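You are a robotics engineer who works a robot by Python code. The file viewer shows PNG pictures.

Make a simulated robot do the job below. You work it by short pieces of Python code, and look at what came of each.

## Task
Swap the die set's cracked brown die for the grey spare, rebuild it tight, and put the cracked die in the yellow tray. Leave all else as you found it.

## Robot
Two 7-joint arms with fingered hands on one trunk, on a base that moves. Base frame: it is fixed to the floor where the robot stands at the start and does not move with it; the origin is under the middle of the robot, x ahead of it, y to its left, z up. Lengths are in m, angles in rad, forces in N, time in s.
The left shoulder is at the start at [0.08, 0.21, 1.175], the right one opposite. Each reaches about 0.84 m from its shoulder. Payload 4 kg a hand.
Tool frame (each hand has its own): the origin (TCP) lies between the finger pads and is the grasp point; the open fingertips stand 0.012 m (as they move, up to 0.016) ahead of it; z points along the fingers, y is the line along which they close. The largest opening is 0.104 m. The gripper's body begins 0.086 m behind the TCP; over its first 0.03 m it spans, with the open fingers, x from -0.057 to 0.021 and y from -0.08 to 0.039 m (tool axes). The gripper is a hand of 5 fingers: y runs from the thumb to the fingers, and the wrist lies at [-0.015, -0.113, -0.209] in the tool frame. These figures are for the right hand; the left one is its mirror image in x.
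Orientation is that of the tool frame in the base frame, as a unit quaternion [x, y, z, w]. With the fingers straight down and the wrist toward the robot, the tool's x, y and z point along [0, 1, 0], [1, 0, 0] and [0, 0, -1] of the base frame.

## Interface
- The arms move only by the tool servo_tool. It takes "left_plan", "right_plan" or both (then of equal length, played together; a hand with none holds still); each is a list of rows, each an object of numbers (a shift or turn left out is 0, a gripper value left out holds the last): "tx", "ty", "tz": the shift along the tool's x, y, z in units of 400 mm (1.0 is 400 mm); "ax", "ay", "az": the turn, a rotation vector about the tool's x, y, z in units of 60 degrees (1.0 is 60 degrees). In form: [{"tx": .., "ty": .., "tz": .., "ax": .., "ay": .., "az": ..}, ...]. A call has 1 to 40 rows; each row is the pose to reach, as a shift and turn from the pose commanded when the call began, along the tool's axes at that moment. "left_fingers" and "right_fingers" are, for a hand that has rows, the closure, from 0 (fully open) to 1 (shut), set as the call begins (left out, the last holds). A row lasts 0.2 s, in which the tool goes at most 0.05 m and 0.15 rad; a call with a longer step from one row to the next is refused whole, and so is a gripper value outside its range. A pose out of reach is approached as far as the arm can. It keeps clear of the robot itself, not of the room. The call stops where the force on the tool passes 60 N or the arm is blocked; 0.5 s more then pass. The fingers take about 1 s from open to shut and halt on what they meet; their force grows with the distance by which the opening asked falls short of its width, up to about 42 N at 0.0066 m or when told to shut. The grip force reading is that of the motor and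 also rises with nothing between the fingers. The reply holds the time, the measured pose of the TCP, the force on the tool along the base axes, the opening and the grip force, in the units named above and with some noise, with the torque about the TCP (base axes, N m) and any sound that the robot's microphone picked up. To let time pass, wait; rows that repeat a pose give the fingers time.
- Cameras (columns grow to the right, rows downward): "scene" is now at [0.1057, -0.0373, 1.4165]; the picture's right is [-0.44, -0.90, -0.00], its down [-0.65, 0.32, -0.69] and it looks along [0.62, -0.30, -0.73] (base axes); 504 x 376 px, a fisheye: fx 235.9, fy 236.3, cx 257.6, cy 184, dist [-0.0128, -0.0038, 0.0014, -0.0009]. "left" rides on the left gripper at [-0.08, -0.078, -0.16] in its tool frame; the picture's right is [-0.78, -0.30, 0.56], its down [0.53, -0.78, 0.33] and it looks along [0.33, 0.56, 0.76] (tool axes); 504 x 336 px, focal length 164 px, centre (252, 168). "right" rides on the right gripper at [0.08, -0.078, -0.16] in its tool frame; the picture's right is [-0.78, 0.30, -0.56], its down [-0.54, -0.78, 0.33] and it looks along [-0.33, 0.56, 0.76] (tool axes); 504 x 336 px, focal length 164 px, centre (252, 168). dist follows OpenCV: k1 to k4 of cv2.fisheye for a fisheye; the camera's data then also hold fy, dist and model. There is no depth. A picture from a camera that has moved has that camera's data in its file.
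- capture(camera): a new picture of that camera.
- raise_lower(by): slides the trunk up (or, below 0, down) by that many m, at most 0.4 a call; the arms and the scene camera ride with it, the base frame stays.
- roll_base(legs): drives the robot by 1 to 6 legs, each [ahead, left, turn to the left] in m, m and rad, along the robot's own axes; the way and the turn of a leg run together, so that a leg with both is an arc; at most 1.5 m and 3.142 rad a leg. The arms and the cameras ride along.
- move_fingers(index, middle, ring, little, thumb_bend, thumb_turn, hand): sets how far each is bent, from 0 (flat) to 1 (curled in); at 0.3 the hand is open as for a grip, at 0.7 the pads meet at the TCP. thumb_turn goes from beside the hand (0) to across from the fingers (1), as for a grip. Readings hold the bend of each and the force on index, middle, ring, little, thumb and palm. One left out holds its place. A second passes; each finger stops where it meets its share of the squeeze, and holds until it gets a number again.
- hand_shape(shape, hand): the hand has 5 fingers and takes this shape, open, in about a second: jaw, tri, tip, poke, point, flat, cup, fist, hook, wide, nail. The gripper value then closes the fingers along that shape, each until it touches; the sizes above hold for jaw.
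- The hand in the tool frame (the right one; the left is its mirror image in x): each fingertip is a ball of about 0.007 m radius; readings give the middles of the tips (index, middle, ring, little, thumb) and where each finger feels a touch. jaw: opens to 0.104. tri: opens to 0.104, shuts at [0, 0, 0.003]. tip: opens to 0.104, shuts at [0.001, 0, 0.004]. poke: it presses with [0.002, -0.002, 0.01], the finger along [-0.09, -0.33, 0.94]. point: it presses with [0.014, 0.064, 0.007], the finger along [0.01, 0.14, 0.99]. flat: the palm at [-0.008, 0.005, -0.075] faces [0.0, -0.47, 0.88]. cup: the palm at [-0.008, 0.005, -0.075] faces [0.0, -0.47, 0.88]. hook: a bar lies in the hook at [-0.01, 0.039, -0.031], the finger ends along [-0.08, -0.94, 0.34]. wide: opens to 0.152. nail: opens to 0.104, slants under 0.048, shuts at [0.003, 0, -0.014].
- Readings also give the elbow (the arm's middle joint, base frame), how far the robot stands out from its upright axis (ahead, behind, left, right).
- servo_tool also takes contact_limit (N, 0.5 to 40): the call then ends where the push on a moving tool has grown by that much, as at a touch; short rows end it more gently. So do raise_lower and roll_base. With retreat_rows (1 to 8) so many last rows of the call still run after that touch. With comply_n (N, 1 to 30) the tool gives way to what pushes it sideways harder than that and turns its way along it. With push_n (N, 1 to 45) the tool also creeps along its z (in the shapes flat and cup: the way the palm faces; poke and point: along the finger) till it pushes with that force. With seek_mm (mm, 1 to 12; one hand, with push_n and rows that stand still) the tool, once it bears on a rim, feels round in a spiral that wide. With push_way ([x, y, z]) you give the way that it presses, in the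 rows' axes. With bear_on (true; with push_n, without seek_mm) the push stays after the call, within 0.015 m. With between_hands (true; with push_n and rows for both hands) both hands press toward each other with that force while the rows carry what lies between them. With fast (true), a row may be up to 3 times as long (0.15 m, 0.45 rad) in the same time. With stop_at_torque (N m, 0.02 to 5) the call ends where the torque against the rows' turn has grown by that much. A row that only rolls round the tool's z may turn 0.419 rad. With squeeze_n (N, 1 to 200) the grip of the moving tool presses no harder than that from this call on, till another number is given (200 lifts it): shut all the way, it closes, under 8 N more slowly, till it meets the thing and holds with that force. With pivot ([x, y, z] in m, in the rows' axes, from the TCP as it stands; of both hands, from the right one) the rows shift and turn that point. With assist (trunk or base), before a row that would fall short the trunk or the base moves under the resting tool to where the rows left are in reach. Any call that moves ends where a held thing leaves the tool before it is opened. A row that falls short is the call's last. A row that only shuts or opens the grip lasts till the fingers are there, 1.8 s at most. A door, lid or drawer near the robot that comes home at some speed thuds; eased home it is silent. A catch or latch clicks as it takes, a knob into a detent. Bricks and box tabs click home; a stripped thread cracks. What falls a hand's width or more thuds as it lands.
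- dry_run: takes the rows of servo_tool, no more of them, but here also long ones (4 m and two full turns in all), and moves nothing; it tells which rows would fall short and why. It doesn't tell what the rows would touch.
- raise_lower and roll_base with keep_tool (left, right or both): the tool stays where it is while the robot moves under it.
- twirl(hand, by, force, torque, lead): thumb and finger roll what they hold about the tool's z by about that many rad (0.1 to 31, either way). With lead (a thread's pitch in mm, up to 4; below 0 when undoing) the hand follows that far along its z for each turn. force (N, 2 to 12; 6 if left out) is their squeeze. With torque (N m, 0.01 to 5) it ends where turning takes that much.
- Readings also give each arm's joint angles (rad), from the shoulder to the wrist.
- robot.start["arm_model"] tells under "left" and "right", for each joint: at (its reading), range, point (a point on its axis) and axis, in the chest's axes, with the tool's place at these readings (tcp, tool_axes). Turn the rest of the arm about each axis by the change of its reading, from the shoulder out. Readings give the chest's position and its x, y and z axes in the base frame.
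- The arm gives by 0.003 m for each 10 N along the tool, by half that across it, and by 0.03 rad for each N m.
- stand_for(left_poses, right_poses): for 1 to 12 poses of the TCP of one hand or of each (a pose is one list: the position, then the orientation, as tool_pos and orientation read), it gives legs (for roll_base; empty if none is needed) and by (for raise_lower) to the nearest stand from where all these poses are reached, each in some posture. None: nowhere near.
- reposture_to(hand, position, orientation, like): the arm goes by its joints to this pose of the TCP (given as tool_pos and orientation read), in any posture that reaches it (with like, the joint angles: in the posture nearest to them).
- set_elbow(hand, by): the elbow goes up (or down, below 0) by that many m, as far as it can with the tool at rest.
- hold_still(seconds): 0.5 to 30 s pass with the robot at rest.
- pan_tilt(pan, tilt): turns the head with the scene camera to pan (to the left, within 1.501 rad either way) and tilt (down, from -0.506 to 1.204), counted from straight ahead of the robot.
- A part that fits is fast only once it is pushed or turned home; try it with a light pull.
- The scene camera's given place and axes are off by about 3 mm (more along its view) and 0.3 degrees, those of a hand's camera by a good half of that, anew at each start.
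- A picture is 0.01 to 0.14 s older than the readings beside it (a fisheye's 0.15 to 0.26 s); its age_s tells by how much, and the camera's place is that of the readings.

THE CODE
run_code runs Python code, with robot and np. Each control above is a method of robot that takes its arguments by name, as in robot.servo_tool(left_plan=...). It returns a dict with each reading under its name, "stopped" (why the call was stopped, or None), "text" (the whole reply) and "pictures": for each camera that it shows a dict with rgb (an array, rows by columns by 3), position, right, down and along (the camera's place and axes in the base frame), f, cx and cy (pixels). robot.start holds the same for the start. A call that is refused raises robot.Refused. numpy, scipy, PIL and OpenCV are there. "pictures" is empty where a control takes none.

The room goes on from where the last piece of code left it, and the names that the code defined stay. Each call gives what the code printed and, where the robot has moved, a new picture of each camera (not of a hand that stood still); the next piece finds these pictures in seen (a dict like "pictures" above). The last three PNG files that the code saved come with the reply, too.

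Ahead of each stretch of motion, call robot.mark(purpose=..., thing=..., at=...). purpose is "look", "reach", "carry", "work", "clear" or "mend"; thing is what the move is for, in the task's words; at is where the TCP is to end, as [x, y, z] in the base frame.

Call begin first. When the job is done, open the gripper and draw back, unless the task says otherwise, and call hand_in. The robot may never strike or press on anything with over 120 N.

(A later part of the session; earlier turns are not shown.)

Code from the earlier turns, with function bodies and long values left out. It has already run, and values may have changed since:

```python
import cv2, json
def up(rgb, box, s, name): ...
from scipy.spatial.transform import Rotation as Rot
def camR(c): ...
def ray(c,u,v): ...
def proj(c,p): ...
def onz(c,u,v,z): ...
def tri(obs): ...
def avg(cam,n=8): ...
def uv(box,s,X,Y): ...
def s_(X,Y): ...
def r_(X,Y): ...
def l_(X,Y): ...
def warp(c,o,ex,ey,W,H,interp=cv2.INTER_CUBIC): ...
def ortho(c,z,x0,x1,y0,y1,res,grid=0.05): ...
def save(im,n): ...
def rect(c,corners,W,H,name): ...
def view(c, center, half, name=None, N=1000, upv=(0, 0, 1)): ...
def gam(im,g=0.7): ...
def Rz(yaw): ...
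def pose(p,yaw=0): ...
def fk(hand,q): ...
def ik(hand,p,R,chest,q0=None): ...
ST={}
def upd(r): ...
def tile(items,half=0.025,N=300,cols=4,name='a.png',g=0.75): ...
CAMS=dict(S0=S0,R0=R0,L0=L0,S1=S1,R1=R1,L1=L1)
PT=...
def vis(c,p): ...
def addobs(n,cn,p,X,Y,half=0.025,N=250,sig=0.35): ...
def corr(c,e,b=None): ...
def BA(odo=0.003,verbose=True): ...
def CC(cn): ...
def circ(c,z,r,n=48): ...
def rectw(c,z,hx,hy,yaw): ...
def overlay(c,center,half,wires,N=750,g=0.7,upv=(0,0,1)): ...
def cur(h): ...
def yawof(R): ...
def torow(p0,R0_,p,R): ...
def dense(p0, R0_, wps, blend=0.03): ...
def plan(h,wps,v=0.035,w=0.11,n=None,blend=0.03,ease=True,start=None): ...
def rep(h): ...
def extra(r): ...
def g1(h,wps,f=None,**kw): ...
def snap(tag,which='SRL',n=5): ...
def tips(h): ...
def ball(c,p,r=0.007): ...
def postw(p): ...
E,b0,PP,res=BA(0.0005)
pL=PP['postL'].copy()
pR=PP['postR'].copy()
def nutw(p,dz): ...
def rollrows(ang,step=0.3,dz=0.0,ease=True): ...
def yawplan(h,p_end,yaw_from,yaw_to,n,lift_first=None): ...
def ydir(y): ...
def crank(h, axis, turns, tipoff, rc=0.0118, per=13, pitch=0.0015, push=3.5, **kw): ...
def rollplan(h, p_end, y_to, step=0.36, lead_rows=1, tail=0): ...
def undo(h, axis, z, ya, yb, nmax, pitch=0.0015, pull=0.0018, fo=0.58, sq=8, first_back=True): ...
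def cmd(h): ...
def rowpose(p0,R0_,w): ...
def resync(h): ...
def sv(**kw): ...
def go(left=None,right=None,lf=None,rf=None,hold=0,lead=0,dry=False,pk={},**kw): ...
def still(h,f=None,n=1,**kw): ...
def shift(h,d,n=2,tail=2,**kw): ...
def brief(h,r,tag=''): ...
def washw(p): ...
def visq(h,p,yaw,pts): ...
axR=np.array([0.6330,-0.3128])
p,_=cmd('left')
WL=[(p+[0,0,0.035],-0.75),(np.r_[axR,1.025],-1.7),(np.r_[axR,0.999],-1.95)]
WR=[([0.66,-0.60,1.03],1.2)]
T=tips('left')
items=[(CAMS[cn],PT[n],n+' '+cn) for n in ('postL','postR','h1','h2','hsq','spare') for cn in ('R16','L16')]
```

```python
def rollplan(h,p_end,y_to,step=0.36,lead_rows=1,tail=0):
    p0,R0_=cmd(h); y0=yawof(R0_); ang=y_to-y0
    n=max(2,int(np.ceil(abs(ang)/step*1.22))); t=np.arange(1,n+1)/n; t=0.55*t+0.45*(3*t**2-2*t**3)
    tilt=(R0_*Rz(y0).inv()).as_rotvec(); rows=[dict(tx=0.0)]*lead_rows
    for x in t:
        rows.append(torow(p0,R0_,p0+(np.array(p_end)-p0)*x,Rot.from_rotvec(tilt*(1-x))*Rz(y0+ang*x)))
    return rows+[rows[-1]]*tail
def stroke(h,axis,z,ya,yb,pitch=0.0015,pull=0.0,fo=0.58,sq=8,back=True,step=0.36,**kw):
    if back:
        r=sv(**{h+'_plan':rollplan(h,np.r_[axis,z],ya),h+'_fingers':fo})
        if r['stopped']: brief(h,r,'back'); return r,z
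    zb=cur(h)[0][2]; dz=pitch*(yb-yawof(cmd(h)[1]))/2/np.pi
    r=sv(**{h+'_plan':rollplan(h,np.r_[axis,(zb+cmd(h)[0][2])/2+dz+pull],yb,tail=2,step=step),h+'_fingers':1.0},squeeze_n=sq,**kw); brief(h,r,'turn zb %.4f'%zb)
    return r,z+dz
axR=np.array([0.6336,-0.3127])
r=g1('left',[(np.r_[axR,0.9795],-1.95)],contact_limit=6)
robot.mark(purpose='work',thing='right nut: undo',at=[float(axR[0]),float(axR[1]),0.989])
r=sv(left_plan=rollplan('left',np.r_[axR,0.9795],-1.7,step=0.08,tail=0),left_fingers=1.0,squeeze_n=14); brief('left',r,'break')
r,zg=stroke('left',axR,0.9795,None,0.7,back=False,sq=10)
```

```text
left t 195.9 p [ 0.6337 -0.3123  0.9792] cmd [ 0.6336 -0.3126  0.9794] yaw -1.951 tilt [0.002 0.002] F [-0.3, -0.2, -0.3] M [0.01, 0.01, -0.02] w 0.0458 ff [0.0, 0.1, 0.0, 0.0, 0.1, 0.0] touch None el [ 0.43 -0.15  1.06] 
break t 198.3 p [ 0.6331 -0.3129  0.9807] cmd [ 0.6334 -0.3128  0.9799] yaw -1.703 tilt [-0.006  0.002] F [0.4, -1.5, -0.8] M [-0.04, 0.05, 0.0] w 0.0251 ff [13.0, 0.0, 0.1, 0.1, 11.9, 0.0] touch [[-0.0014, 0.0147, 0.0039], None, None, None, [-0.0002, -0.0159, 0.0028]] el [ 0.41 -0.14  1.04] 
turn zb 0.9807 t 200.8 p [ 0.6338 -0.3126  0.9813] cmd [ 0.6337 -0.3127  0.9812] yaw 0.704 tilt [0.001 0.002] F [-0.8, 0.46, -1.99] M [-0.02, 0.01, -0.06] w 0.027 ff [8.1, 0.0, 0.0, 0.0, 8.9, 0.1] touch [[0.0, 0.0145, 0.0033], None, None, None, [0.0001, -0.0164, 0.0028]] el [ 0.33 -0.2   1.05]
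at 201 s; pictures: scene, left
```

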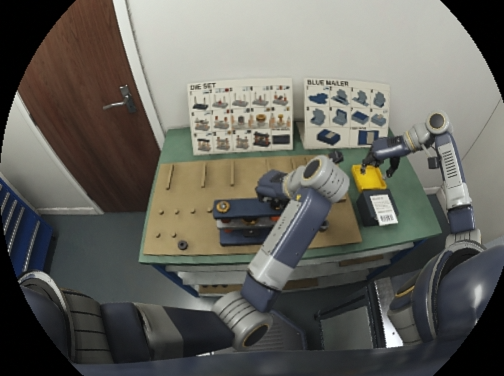

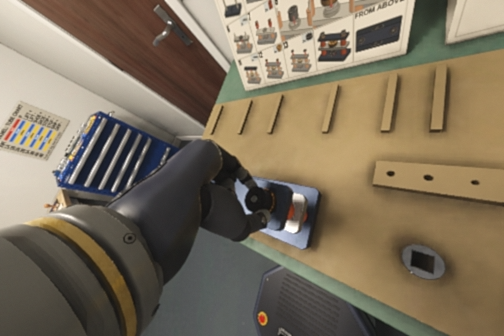

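```python
zg=0.9795+0.0006; tot=2.65
for i in range(6):
    r,zg=stroke('left',axR,zg,-2.0,0.8)
    tot+=2.8
    if r['stopped']: break
print(tot,zg)
snap('17','RL',3)
save(np.hstack([overlay(CC(k+'17'),[pR[0],pR[1],0.98],0.035,nutw(pR,tot/6.283*0.0015),700,g=0.55) for k in 'LR']),'a.png')
v=view(CC('L17'),[0.619,-0.475,0.83],0.03,N=700); 
save(np.hstack([gam(v['rgb']),gam(warp(CC('L17'),[0.649,-0.445,0.838],[0,-0.06/700,0],[-0.06/700,0,0],700,700,cv2.INTER_LANCZOS4))]),'b.png')
```

```text
turn zb 0.9802 t 208.1 p [ 0.6328 -0.3109  0.98  ] cmd [ 0.6334 -0.3122  0.9806] yaw 0.802 tilt [0.001 0.002] F [-0.75, 0.2, -0.07] M [-0.01, 0.05, -0.03] w 0.0271 ff [3.6, 0.0, 0.1, 0.0, 3.6, 0.1] touch [[-0.0007, 0.0148, 0.0049], None, None, None, [-0.0007, -0.0164, 0.0029]] el [ 0.33 -0.21  1.06] 
turn zb 0.9810 t 215.1 p [ 0.633  -0.3124  0.9817] cmd [ 0.6334 -0.3126  0.9816] yaw 0.799 tilt [0.004 0.005] F [0.01, 1.66, -0.43] M [0.01, -0.01, -0.07] w 0.0238 ff [8.8, 0.0, 0.0, 0.1, 7.3, 0.0] touch [[-0.0008, 0.0152, 0.0042], None, None, None, [0.0, -0.0156, 0.0031]] el [ 0.33 -0.21  1.06] 
turn zb 0.9831 t 222.0 p [ 0.6329 -0.3125  0.982 ] cmd [ 0.6334 -0.3126  0.9828] yaw 0.802 tilt [-0.001 -0.002] F [-1.62, 0.47, -0.75] M [0.05, -0.02, -0.04] w 0.0288 ff [5.9, 0.0, 0.0, 0.0, 7.3, 0.1] touch [[-0.0006, 0.0154, 0.0028], None, None, None, [0.0001, -0.0147, 0.0029]] el [ 0.33 -0.22  1.06] 
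turn zb 0.9825 t 229.3 p [ 0.6337 -0.3145  0.9825] cmd [ 0.6336 -0.3132  0.9829] yaw 0.802 tilt [ 0.004 -0.002] F [0.01, -0.82, 0.22] M [0.02, -0.01, 0.0] w 0.0273 ff [7.1, 0.0, 0.0, 0.0, 7.6, 0.0] touch [[0.0014, 0.016, 0.0043], None, None, None, [0.0001, -0.0147, 0.0025]] el [ 0.33 -0.21  1.06] 
turn zb 0.9827 t 236.5 p [ 0.6329 -0.3099  0.9837] cmd [ 0.6334 -0.3119  0.9835] yaw 0.798 tilt [ 0.004 -0.002] F [-0.6, 0.87, 0.95] M [-0.01, 0.02, -0.03] w 0.0261 ff [7.5, 0.1, 0.1, 0.1, 7.9, 0.0] touch [[-0.0007, 0.0139, 0.0037], None, None, None, [0.0, -0.017, 0.0028]] el [ 0.33 -0.21  1.06] 
turn zb 0.9837 t 243.4 p [ 0.6328 -0.311   0.9842] cmd [ 0.6335 -0.3125  0.9843] yaw 0.805 tilt [0.001 0.002] F [-2.21, 2.11, -0.96] M [0.0, -0.02, -0.04] w 0.0259 ff [7.4, 0.0, 0.0, 0.1, 7.3, 0.1] touch [[0.0004, 0.0142, 0.0041], None, None, None, [0.0003, -0.0169, 0.0025]] el [ 0.33 -0.22  1.07] 
19.450000000000003 0.9841110190674056
at 243 s; pictures: scene, left, a.png, b.png
```

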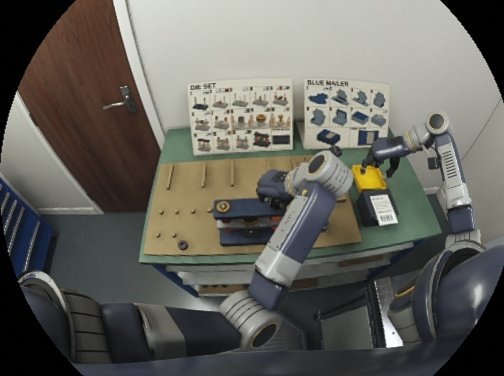

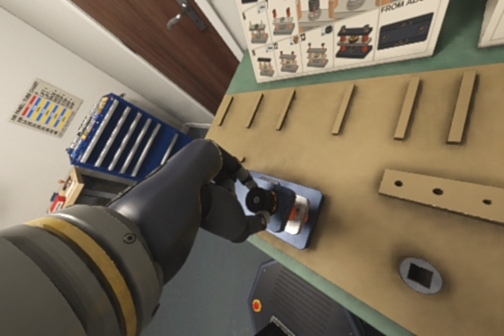

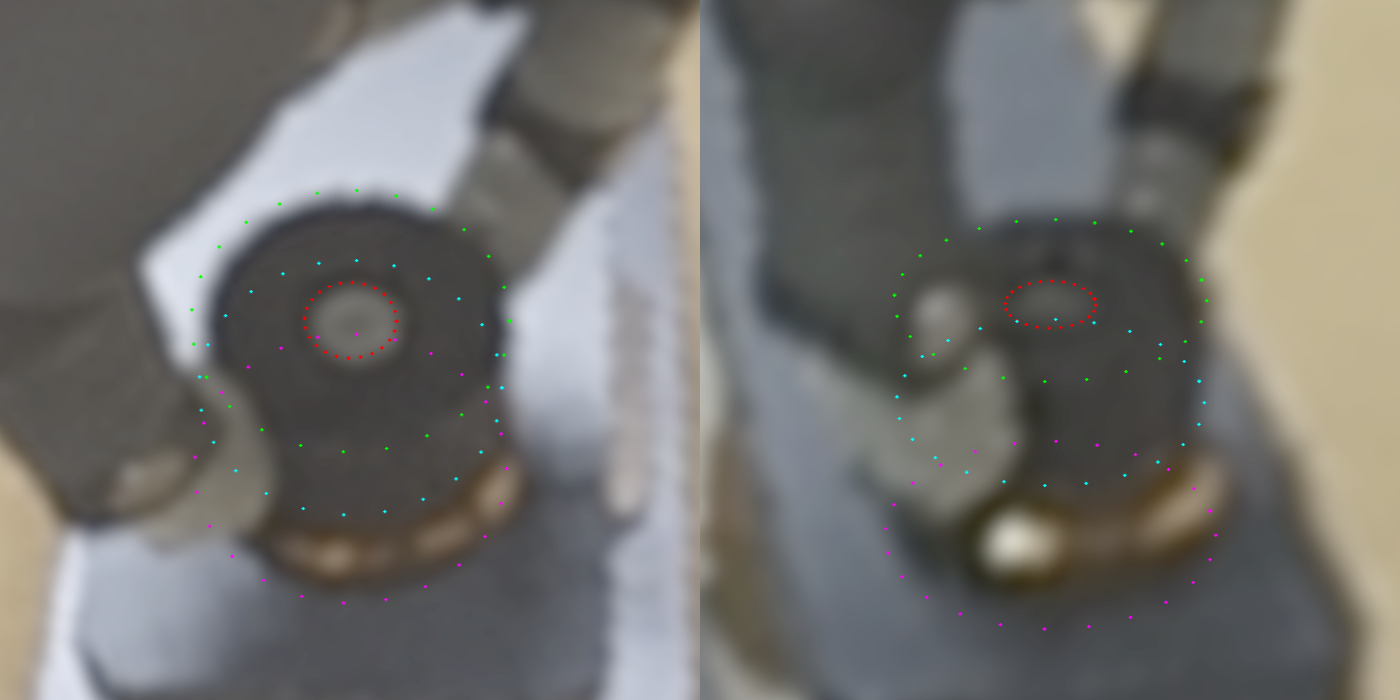

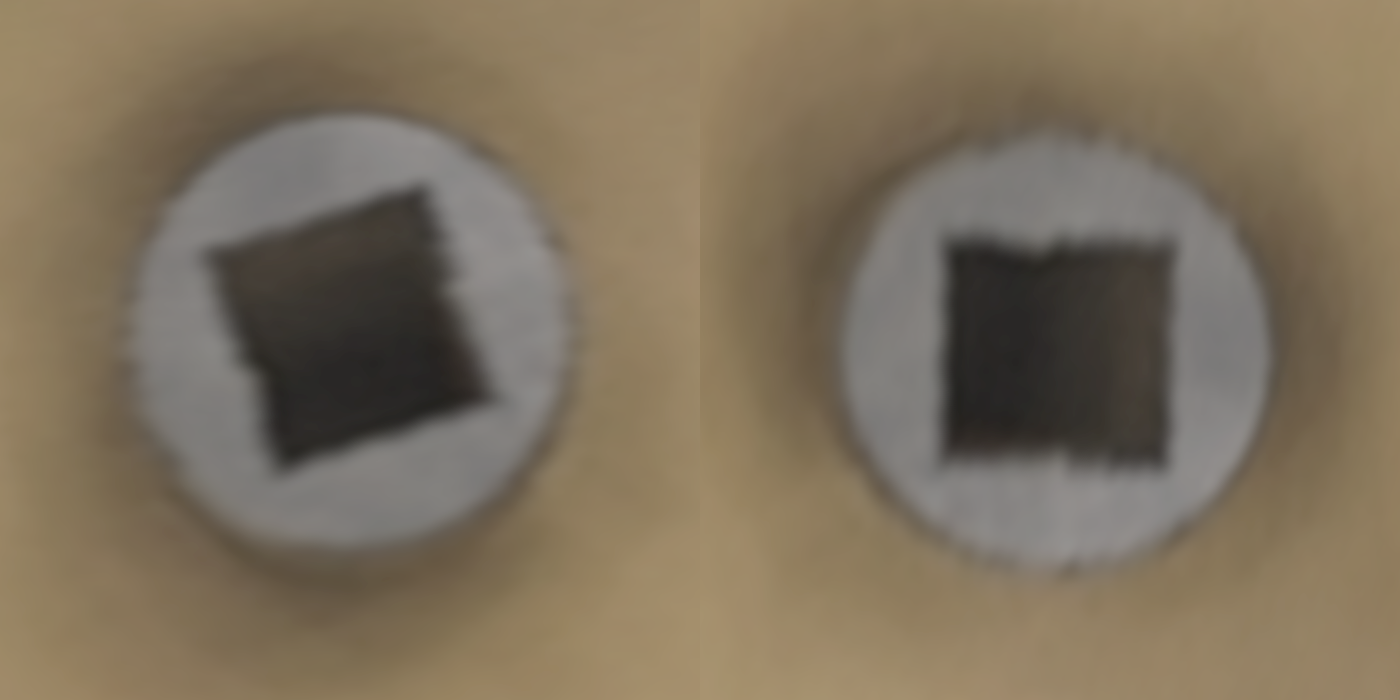

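```python
free=False
for i in range(5):
    r,zg=stroke('left',axR,zg,-2.0,0.8,pull=0.003 if i>0 else 0.0); tot+=2.8
    if r['stopped']: break
    if i>0 and r['left_mean force'][2]>-2.0:
        r=shift('left',[0,0,0.002])
        if r['left_mean force'][2]>-2.0: free=True; break
print(free,tot,zg)
snap('18','RL',3)
save(np.hstack([overlay(CC(k+'18'),[pR[0],pR[1],0.98],0.035,nutw(pR,tot/6.283*0.0015),700,g=0.55) for k in 'LR']),'a.png')
```

```text
turn zb 0.9845 t 250.5 p [ 0.6337 -0.313   0.9859] cmd [ 0.6337 -0.3129  0.9853] yaw 0.800 tilt [0.004 0.   ] F [-1.35, 2.08, 0.0] M [0.0, -0.03, -0.07] w 0.0257 ff [8.0, 0.0, 0.0, 0.0, 7.7, 0.0] touch [[-0.0001, 0.0154, 0.0048], None, None, None, [-0.0002, -0.0166, 0.0033]] el [ 0.33 -0.22  1.06] 
turn zb 0.9841 t 257.4 p [ 0.6338 -0.3126  0.9871] cmd [ 0.6337 -0.3127  0.988 ] yaw 0.808 tilt [ 0.003 -0.003] F [-4.08, 0.22, -3.31] M [0.02, 0.01, -0.05] w 0.0267 ff [5.3, 0.1, 0.0, 0.0, 7.8, 0.1] touch [[-0.0009, 0.0156, 0.0041], None, None, None, [0.0016, -0.016, 0.0029]] el [ 0.32 -0.22  1.06] 
turn zb 0.9847 t 265.2 p [ 0.6322 -0.3133  0.9881] cmd [ 0.6332 -0.3129  0.9886] yaw 0.799 tilt [ 0.004 -0.002] F [-1.62, -0.01, -1.23] M [-0.01, 0.03, -0.03] w 0.0243 ff [7.0, 0.0, 0.0, 0.0, 8.0, 0.1] touch [[0.0003, 0.0158, 0.0041], None, None, None, [0.0001, -0.0152, 0.0025]] el [ 0.33 -0.22  1.06] 
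shift t 266.1 p [ 0.6332 -0.3125  0.9895] cmd [ 0.6333 -0.3129  0.9905] yaw 0.798 tilt [ 0.001 -0.003] F [-2.86, 0.68, -1.4] M [0.01, 0.04, -0.01] w 0.0242 ff [6.6, 0.0, 0.1, 0.1, 8.4, 0.1] touch [[0.0001, 0.0159, 0.0038], None, None, None, [0.0019, -0.0152, 0.0029]] el [ 0.32 -0.22  1.07] 
True 27.850000000000005 0.9861165744913151
at 266 s; pictures: scene, left, a.png
```

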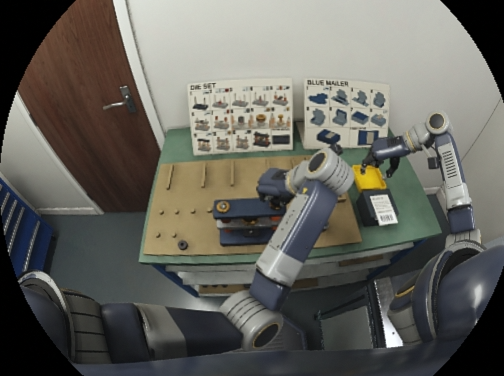

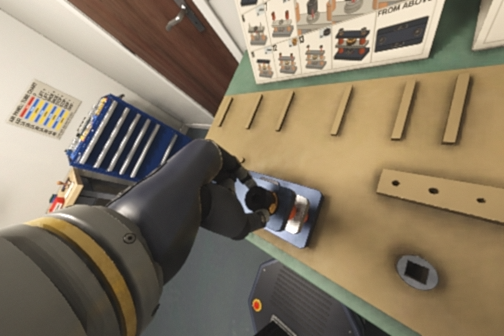

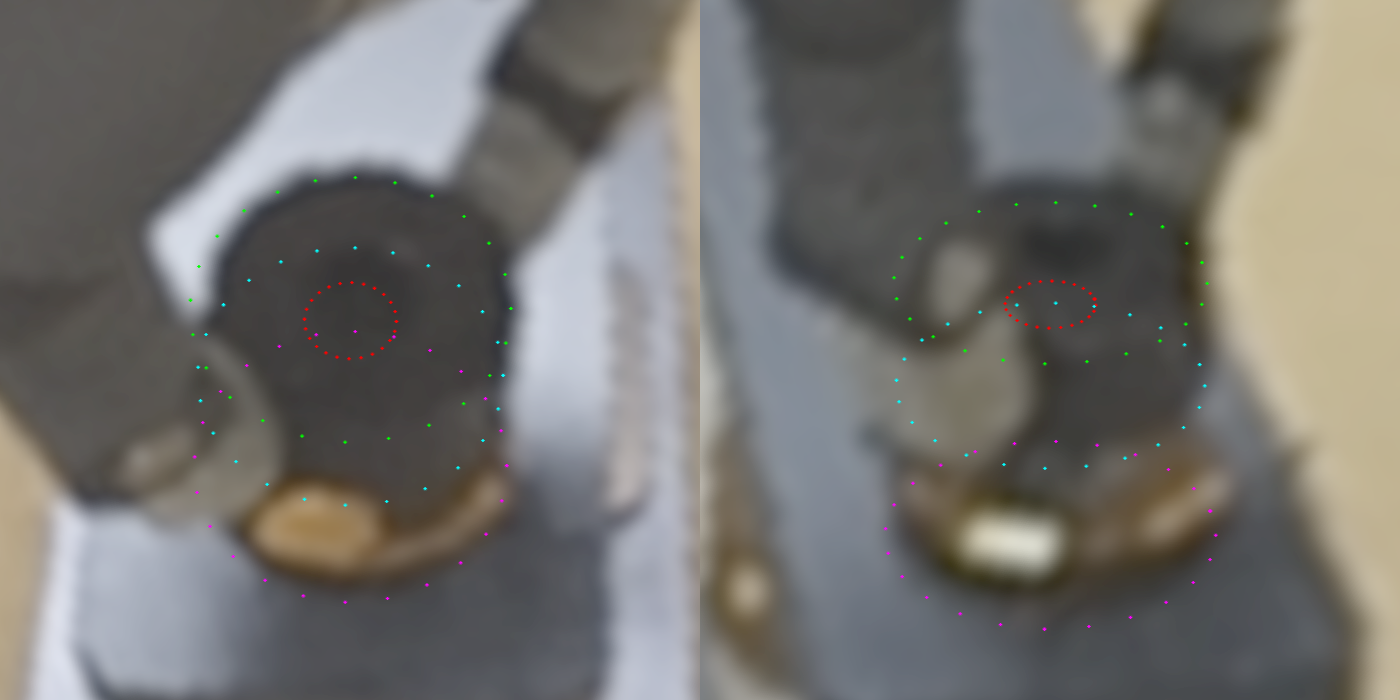

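```python
spotNR=np.array([0.592,-0.072])
robot.mark(purpose='carry',thing='right nut',at=[0.592,-0.072,0.827])
p,R=cmd('left')
r=g1('left',[(p+[-0.0005,0,0.016],R)],pk=dict(v=0.006),contact_limit=6)
if not r['stopped'] and ST['left_gripper_width']>0.02:
    p,R=cmd('left')
    r=g1('left',[(p+[0,0.01,0.02],0.7),([0.595,-0.08,1.02],0.0),(np.r_[spotNR,0.93],-0.15),(np.r_[spotNR,0.836],-0.15)],pk=dict(blend=0.04))
    r=g1('left',[(np.r_[spotNR,0.822],-0.15)],contact_limit=2.5,pk=dict(v=0.003,ease=False))
    print(ST['left_fingertips'])
snap('19','L',3)
save(overlay(CC('L19'),np.r_[spotNR,0.825],0.035,[circ(cur('left')[0],0.815,0.0155),circ(cur('left')[0],0.827,0.0155)],700,g=0.55),'a.png')
```

```text
left t 267.6 p [ 0.6337 -0.3136  1.0077] cmd [ 0.6331 -0.3131  1.0069] yaw 0.796 tilt [ 0.003 -0.003] F [-0.3, 0.3, 0.4] M [0.01, 0.04, 0.0] w 0.0242 ff [7.7, 0.0, 0.0, 0.1, 7.8, 0.0] touch [[0.0008, 0.0161, 0.0047], None, None, None, [0.0, -0.0155, 0.0033]] el [ 0.33 -0.23  1.07] 
left t 271.2 p [ 0.5911 -0.0719  0.8359] cmd [ 0.5917 -0.072   0.836 ] yaw -0.147 tilt [-0.002 -0.001] F [-0.1, 0.2, -0.7] M [-0.02, -0.03, 0.04] w 0.0243 ff [7.6, 0.0, 0.1, 0.0, 7.6, 0.0] touch [[0.0001, 0.0155, 0.0049], None, None, None, [0.0006, -0.0147, 0.0025]] el [0.21 0.08 1.  ] 
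left t 273.0 p [ 0.5918 -0.0711  0.8251] cmd [ 0.5919 -0.0716  0.8251] yaw -0.149 tilt [-0.    -0.003] F [0.6, -0.5, 0.3] M [-0.01, 0.03, -0.01] w 0.0248 ff [8.2, 0.1, 0.0, 0.2, 8.2, 0.0] touch [[0.0, 0.0157, 0.0043], None, None, None, [0.0001, -0.0147, 0.0031]] el [0.21 0.08 1.  ] ["stopped in row 5 (left hand): the force on the tool changed by as much as was asked; the commanded pose now lies on the row's line, as far along as the tool got"]
[[0.0003, 0.0209, 0.0048], [0.0086, -0.0022, -0.0592], [0.0246, -0.005, -0.0651], [0.0374, -0.0051, -0.0699], [-0.0003, -0.0202, 0.0026]]
at 273 s; pictures: scene, left, a.png
```

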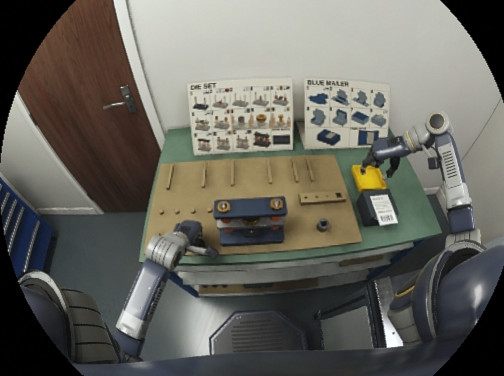

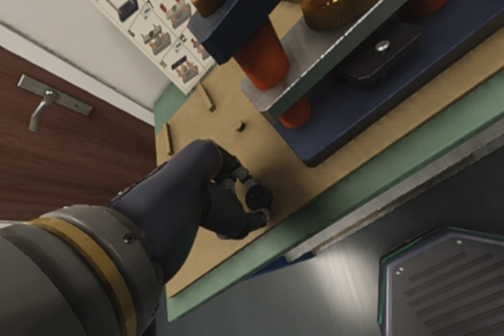

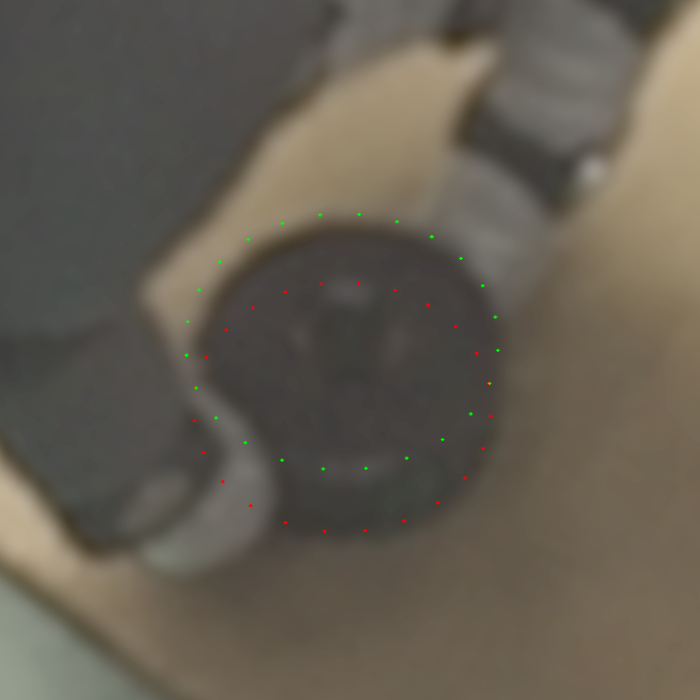

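```python
nutR_xy=(cur('left')[0]+cur('left')[1].apply([0,0.0003,0]))[:2]; print(nutR_xy)
robot.mark(purpose='clear',thing='right nut',at=[0.592,-0.072,0.9])
r=still('left',f=0.55)
snap('20','L',3)
yP=-0.023; cP=np.array([0.6351,-0.2408])
robot.mark(purpose='reach',thing='top plate',at=[0.6351,-0.2408,0.957])
p,_=cmd('left')
r=g1('left',[(p+[0,0,0.2],-0.1),(np.r_[cP,1.04],yP),(np.r_[cP,1.005],yP)],pk=dict(blend=[0.05,0.02]))
r=upd(robot.hand_shape(shape='tri',hand='left')); print(ST['left_fingertips'])
snap('21','SRL',3)
def platew(c,z,yaw): return [rectw(c,z,0.028,0.098,yaw),rectw(c,z-0.012,0.028,0.098,yaw)]
for n in PP: PT[n]=list(PP[n])
items=[(CC(cn),PT[n],n+' '+cn) for n in ('postL','postR') for cn in ('L21','R21')]
tile(items,half=0.02,N=300,cols=4,name='b.png')
save(ortho(CC('L21'),0.9595,0.585,0.685,-0.36,-0.12,0.0002,grid=0.01),'a.png')
save(overlay(CC('L20'),np.r_[nutR_xy,0.825],0.035,[circ(nutR_xy,0.815,0.0155),circ(nutR_xy,0.827,0.0155)],500,g=0.55),'c.png')
```

```text
[ 0.5921 -0.0711]
left t 274.5 p [ 0.5916 -0.0721  0.8255] cmd [ 0.5918 -0.0718  0.8252] yaw -0.149 tilt [-0.    -0.003] F [-0.09, -0.04, 0.07] M [0.0, 0.01, 0.04] w 0.0473 ff [0.0, 0.1, 0.0, 0.0, 0.0, 0.1] touch None el [0.21 0.08 1.  ] 
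left t 278.0 p [ 0.6348 -0.2404  1.0049] cmd [ 0.635  -0.2407  1.005 ] yaw -0.028 tilt [0.001 0.004] F [-0.6, 0.3, 0.8] M [0.0, 0.0, -0.01] w 0.0474 ff [0.0, 0.0, 0.0, 0.0, 0.0, 0.0] touch None el [ 0.31 -0.15  1.01] 
[[-0.0078, 0.0578, 0.0036], [0.0085, 0.0551, 0.0035], [0.0255, -0.0073, -0.056], [0.0362, -0.0083, -0.0618], [-0.0001, -0.0589, 0.0016]]
at 281 s; pictures: scene, left, b.png, a.png, c.png
```

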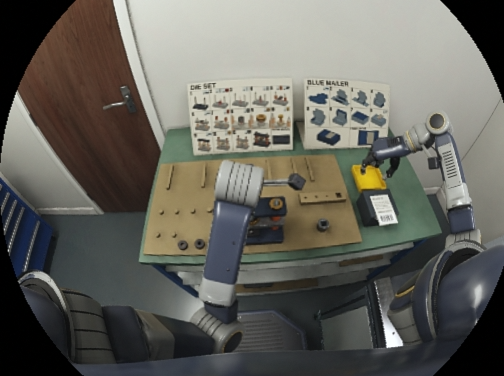

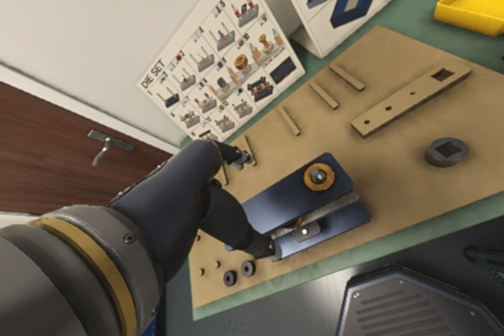

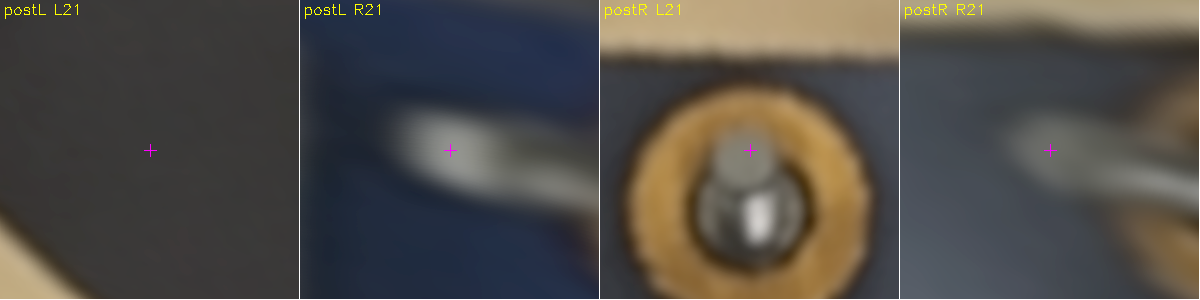

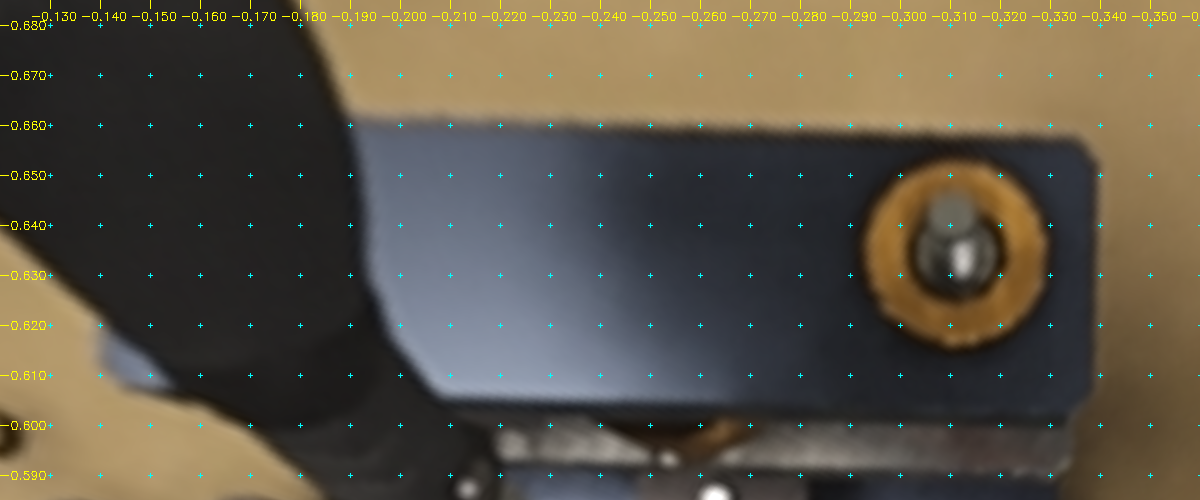

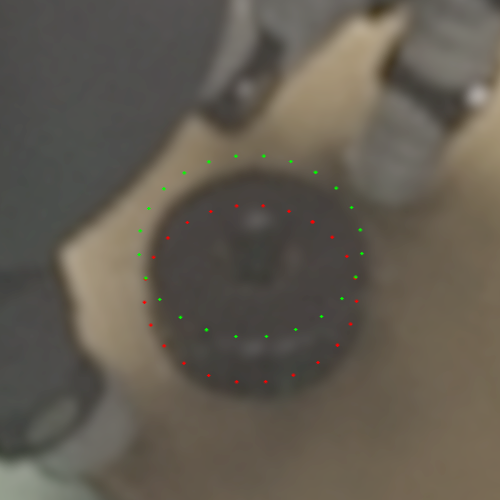

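```python
cP=np.array([0.6340,-0.2402])
r=g1('left',[(np.r_[cP,0.9572],yP)],f=0.3,contact_limit=6)
r=still('left',f=1.0,n=1,squeeze_n=12)
r=still('left',f=1.0,n=4,squeeze_n=28); print(ST['left_fingertips'])
snap('22','RL',3)
```

```text
left t 284.8 p [ 0.6355 -0.2418  0.9558] cmd [ 0.6345 -0.2407  0.9568] yaw -0.021 tilt [-0.006  0.003] F [0.1, 0.5, 0.5] M [0.0, -0.01, -0.01] w 0.0754 ff [0.0, 0.0, 0.1, 0.1, 0.1, 0.0] touch None el [ 0.29 -0.12  1.  ] 
left t 286.3 p [ 0.636  -0.2419  0.9559] cmd [ 0.6349 -0.2411  0.9565] yaw -0.021 tilt [-0.003  0.003] F [0.56, 0.03, 0.29] M [-0.01, -0.01, 0.02] w 0.0507 ff [4.7, 4.7, 0.0, 0.1, 8.1, 0.0] touch [[-0.0089, 0.0271, 0.0042], [0.0092, 0.0279, 0.004], None, None, [-0.001, -0.0278, 0.0036]] el [ 0.29 -0.12  1.  ] 
left t 287.4 p [ 0.6359 -0.2418  0.956 ] cmd [ 0.6352 -0.2413  0.9564] yaw -0.020 tilt [-0.003  0.003] F [1.64, -0.14, 0.07] M [-0.01, 0.02, 0.04] w 0.0442 ff [14.3, 14.4, 0.0, 0.0, 27.2, 0.1] touch [[-0.0084, 0.0283, 0.0043], [0.0073, 0.0283, 0.0044], None, None, [-0.0009, -0.0281, 0.0034]] el [ 0.29 -0.12  1.  ] 
[[-0.0097, 0.0314, 0.0037], [0.008, 0.0317, 0.0042], [0.0248, -0.0052, -0.0647], [0.0367, -0.0053, -0.0699], [0.0006, -0.0335, 0.0031]]
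at 287 s; pictures: scene, left
```

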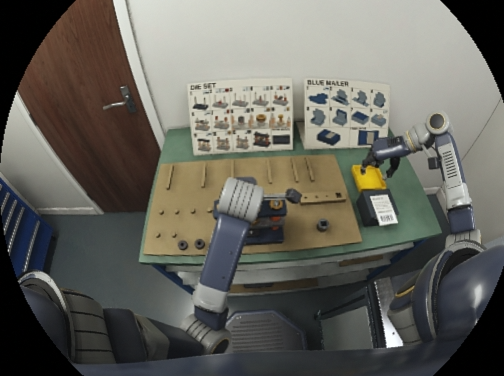

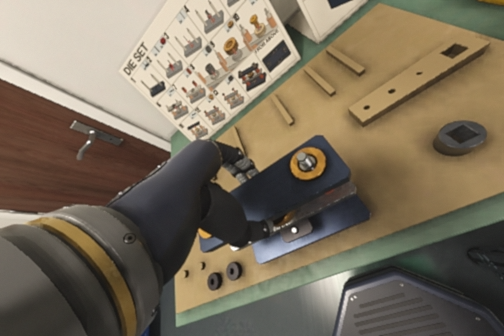

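```python
PLATE_home=cur('left'); print(PLATE_home[0],yawof(PLATE_home[1]))
robot.mark(purpose='carry',thing='top plate with its washers',at=[0.875,-0.01,0.835])
r=shift('left',[0,0,0.007],n=4,tail=3,contact_limit=20)
if not r['stopped']:
    snap('23','RL',3)
    r=shift('left',[0,0,0.015],n=5,tail=3,contact_limit=8)
snap('24','RL',3); print(ST['left_fingertips'])
save(np.hstack([overlay(CC(k+'24'),[0.634,-0.27,0.97],0.09,platew(cur('left')[0]-[0.0015,-0.0015,0],cur('left')[0][2]+0.0035,yP),700,g=0.55) for k in 'LR']),'a.png')
```

```text
[ 0.6359 -0.2418  0.956 ] -0.019797333143813885
shift t 289.0 p [ 0.6343 -0.24    0.9606] cmd [ 0.6351 -0.2411  0.9633] yaw -0.020 tilt [-0.003  0.003] F [1.56, -0.53, -6.34] M [-0.01, -0.08, 0.05] w 0.0372 ff [14.1, 13.8, 0.0, 0.1, 26.1, 0.0] touch [[-0.0093, 0.0278, 0.0035], [0.0063, 0.0287, 0.0093], None, None, [-0.0006, -0.0273, 0.0031]] el [ 0.29 -0.12  1.  ] 
shift t 290.8 p [ 0.6344 -0.2406  0.9741] cmd [ 0.6349 -0.241   0.9749] yaw -0.021 tilt [-0.003  0.003] F [1.39, 0.66, -14.67] M [-0.02, -0.04, 0.02] w 0.0363 ff [13.9, 13.4, 0.0, 0.1, 26.3, 0.0] touch [[-0.0092, 0.0266, 0.004], [0.0057, 0.0271, 0.0085], None, None, [0.0007, -0.0277, 0.0024]] el [ 0.3  -0.12  1.  ] ["stopped in row 7 (left hand): the force on the tool changed by as much as was asked; the commanded pose now lies on the row's line, as far along as the tool got"]
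[[-0.0095, 0.0282, 0.0039], [0.0084, 0.0285, 0.0051], [0.0263, -0.0039, -0.0659], [0.0363, -0.0048, -0.0703], [0.0005, -0.0295, 0.0032]]
at 291 s; pictures: scene, left, a.png
```

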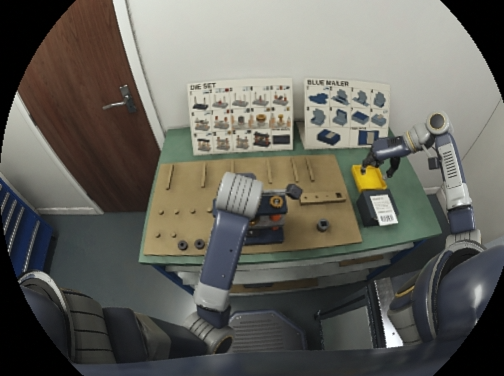

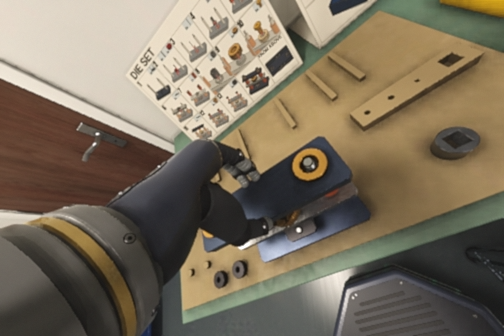

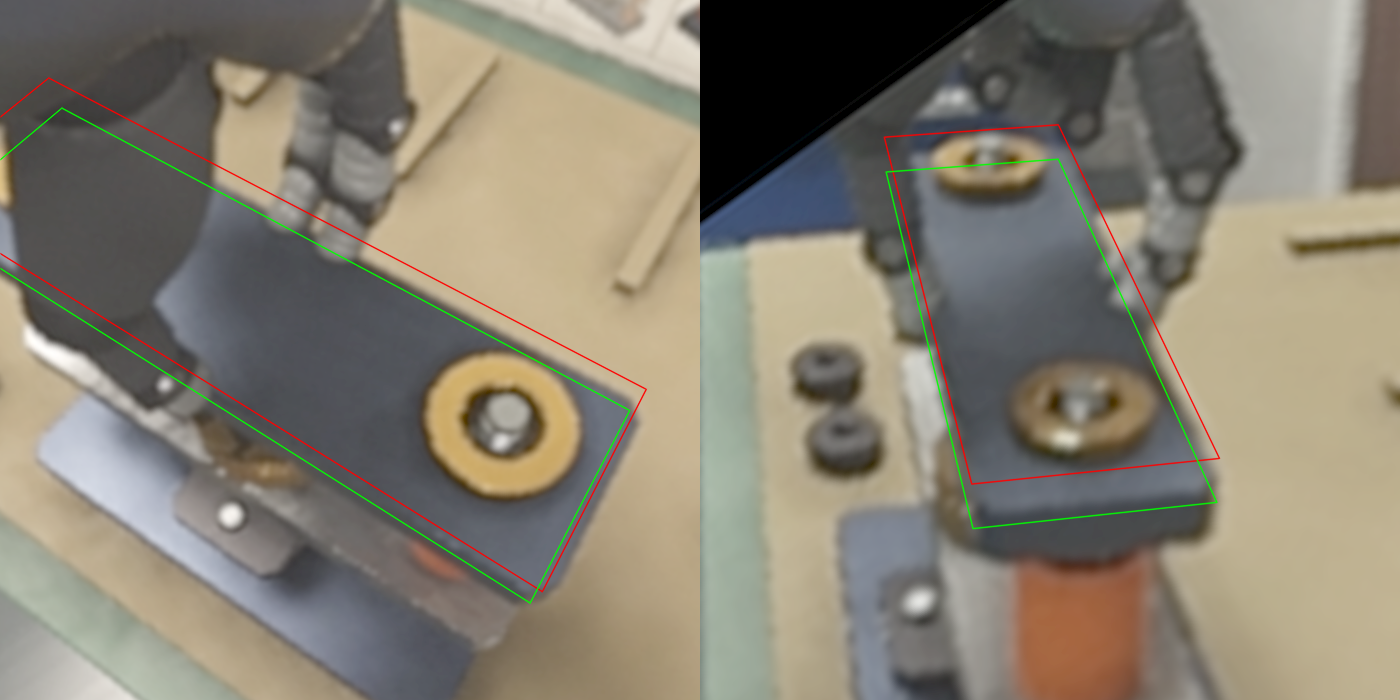

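```python
def crop(cn,box,s,g=0.6):
    x0,y0,x1,y1=box; return cv2.resize(gam(CAMS[cn]['rgb'][y0:y1,x0:x1],g).astype(np.float32),None,fx=s,fy=s,interpolation=cv2.INTER_LANCZOS4)
save(np.hstack([crop('L'+t,(190,125,365,270),3) for t in('22','23','24')]),'a.png')
ims=[]
for t in ('22','23','24'):
    ims.append(overlay(CC('R'+t),[0.634,-0.27,0.965],0.065,platew([0.634,-0.2405],0.9595,yP),520,g=0.55))
save(np.hstack(ims),'b.png')
r=upd(robot.hold_still(seconds=0.6)); brief('left',r)
```

```text
t 291.4 p [ 0.6344 -0.2406  0.9741] cmd [ 0.6349 -0.241   0.9749] yaw -0.020 tilt [-0.003  0.003] F [1.37, -0.23, -13.77] M [0.03, -0.01, 0.01] w 0.0363 ff [13.8, 13.6, 0.1, 0.0, 26.3, 0.0] touch [[-0.0085, 0.027, 0.0037], [0.0064, 0.0269, 0.0091], None, None, [0.0003, -0.0285, 0.003]] el [ 0.3  -0.12  1.  ]
at 291 s; pictures: scene, a.png, b.png
```

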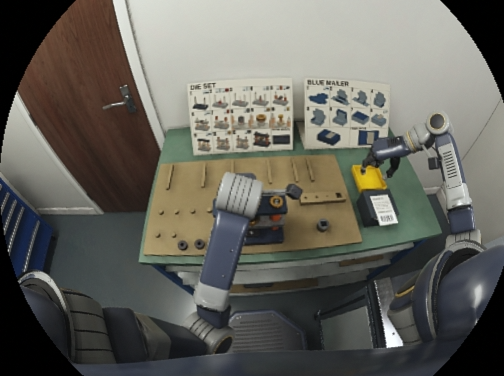

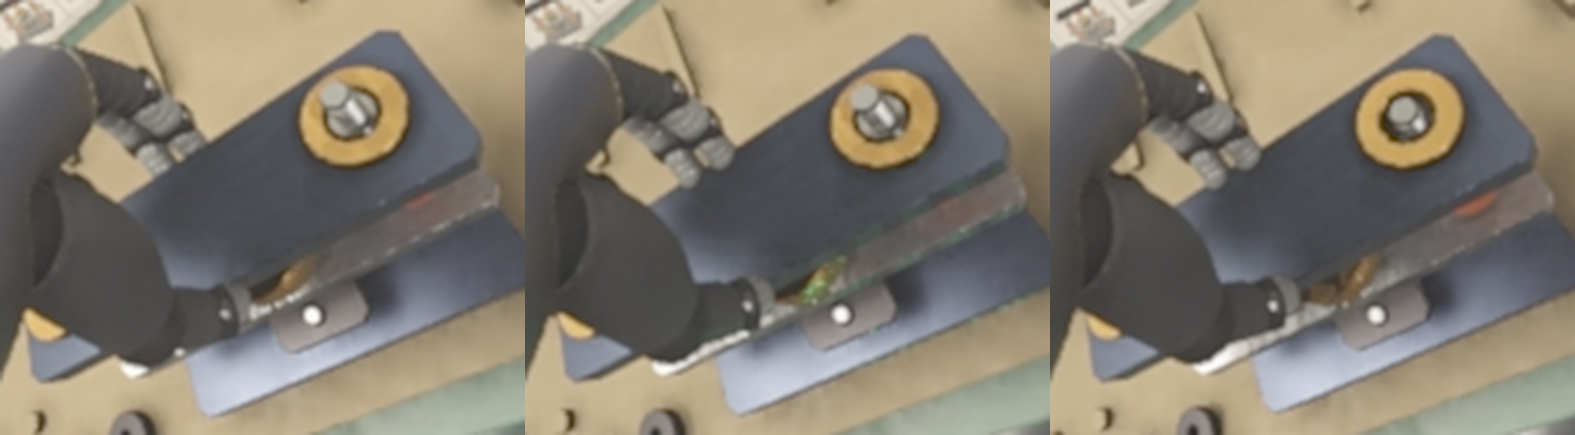

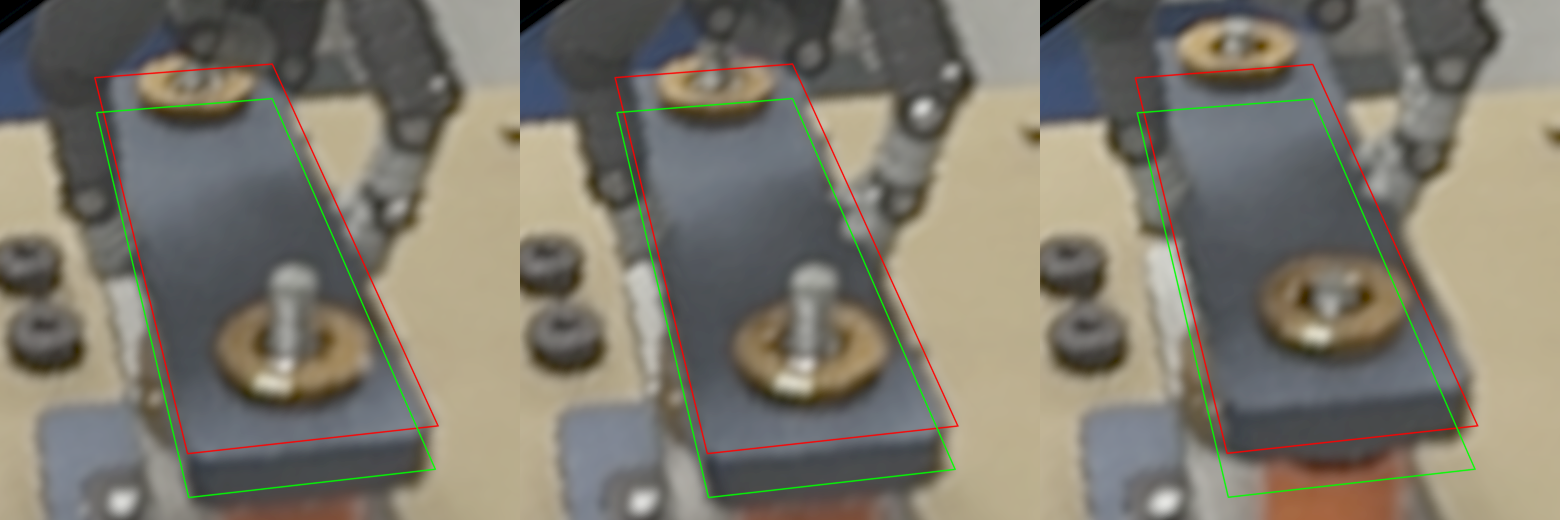

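```python
def railw(x0,x1,y,zt,w=0.005):
    c=[(x0+x1)/2,y]; return [rectw(c,zt,(x1-x0)/2,w,-0.023),rectw(c,0.815,(x1-x0)/2,w,-0.023)]
w=railw(0.815,0.935,-0.1855,0.827)+railw(0.812,0.932,-0.3215,0.827)+railw(0.817,0.937,-0.078,0.827)+railw(0.82,0.94,0.058,0.827)
ims=[overlay(CC(cn),c,0.035,w,375,g=0.9) for c in ([0.825,-0.1855,0.82],[0.825,-0.078,0.82]) for cn in ('L0','L1','L9','L17')]
ims+=[overlay(CC(cn),c,0.035,w,375,g=0.9) for c,cn in (([0.825,-0.1855,0.82],'R16'),([0.825,-0.078,0.82],'R2'),([0.825,0.058,0.82],'L0'),([0.825,0.058,0.82],'L9'))]
save(np.vstack([np.hstack(ims[i:i+4]) for i in (0,4,8)]),'a.png')
cP=np.array([0.634,-0.240])
w=[rectw(cP,0.9595,0.0275,0.1,yP),rectw(cP,0.9455,0.0275,0.1,yP),rectw(cP,0.899,0.032,0.1,yP),rectw(cP,0.887,0.032,0.1,yP)]
save(np.hstack([overlay(CC('L19'),[0.61,-0.2,0.93],0.06,w,750,g=0.5),overlay(CC('L11'),[0.61,-0.16,0.92],0.06,w,750,g=0.5)]),'b.png')
```

```text
at 291 s; pictures: a.png, b.png
```

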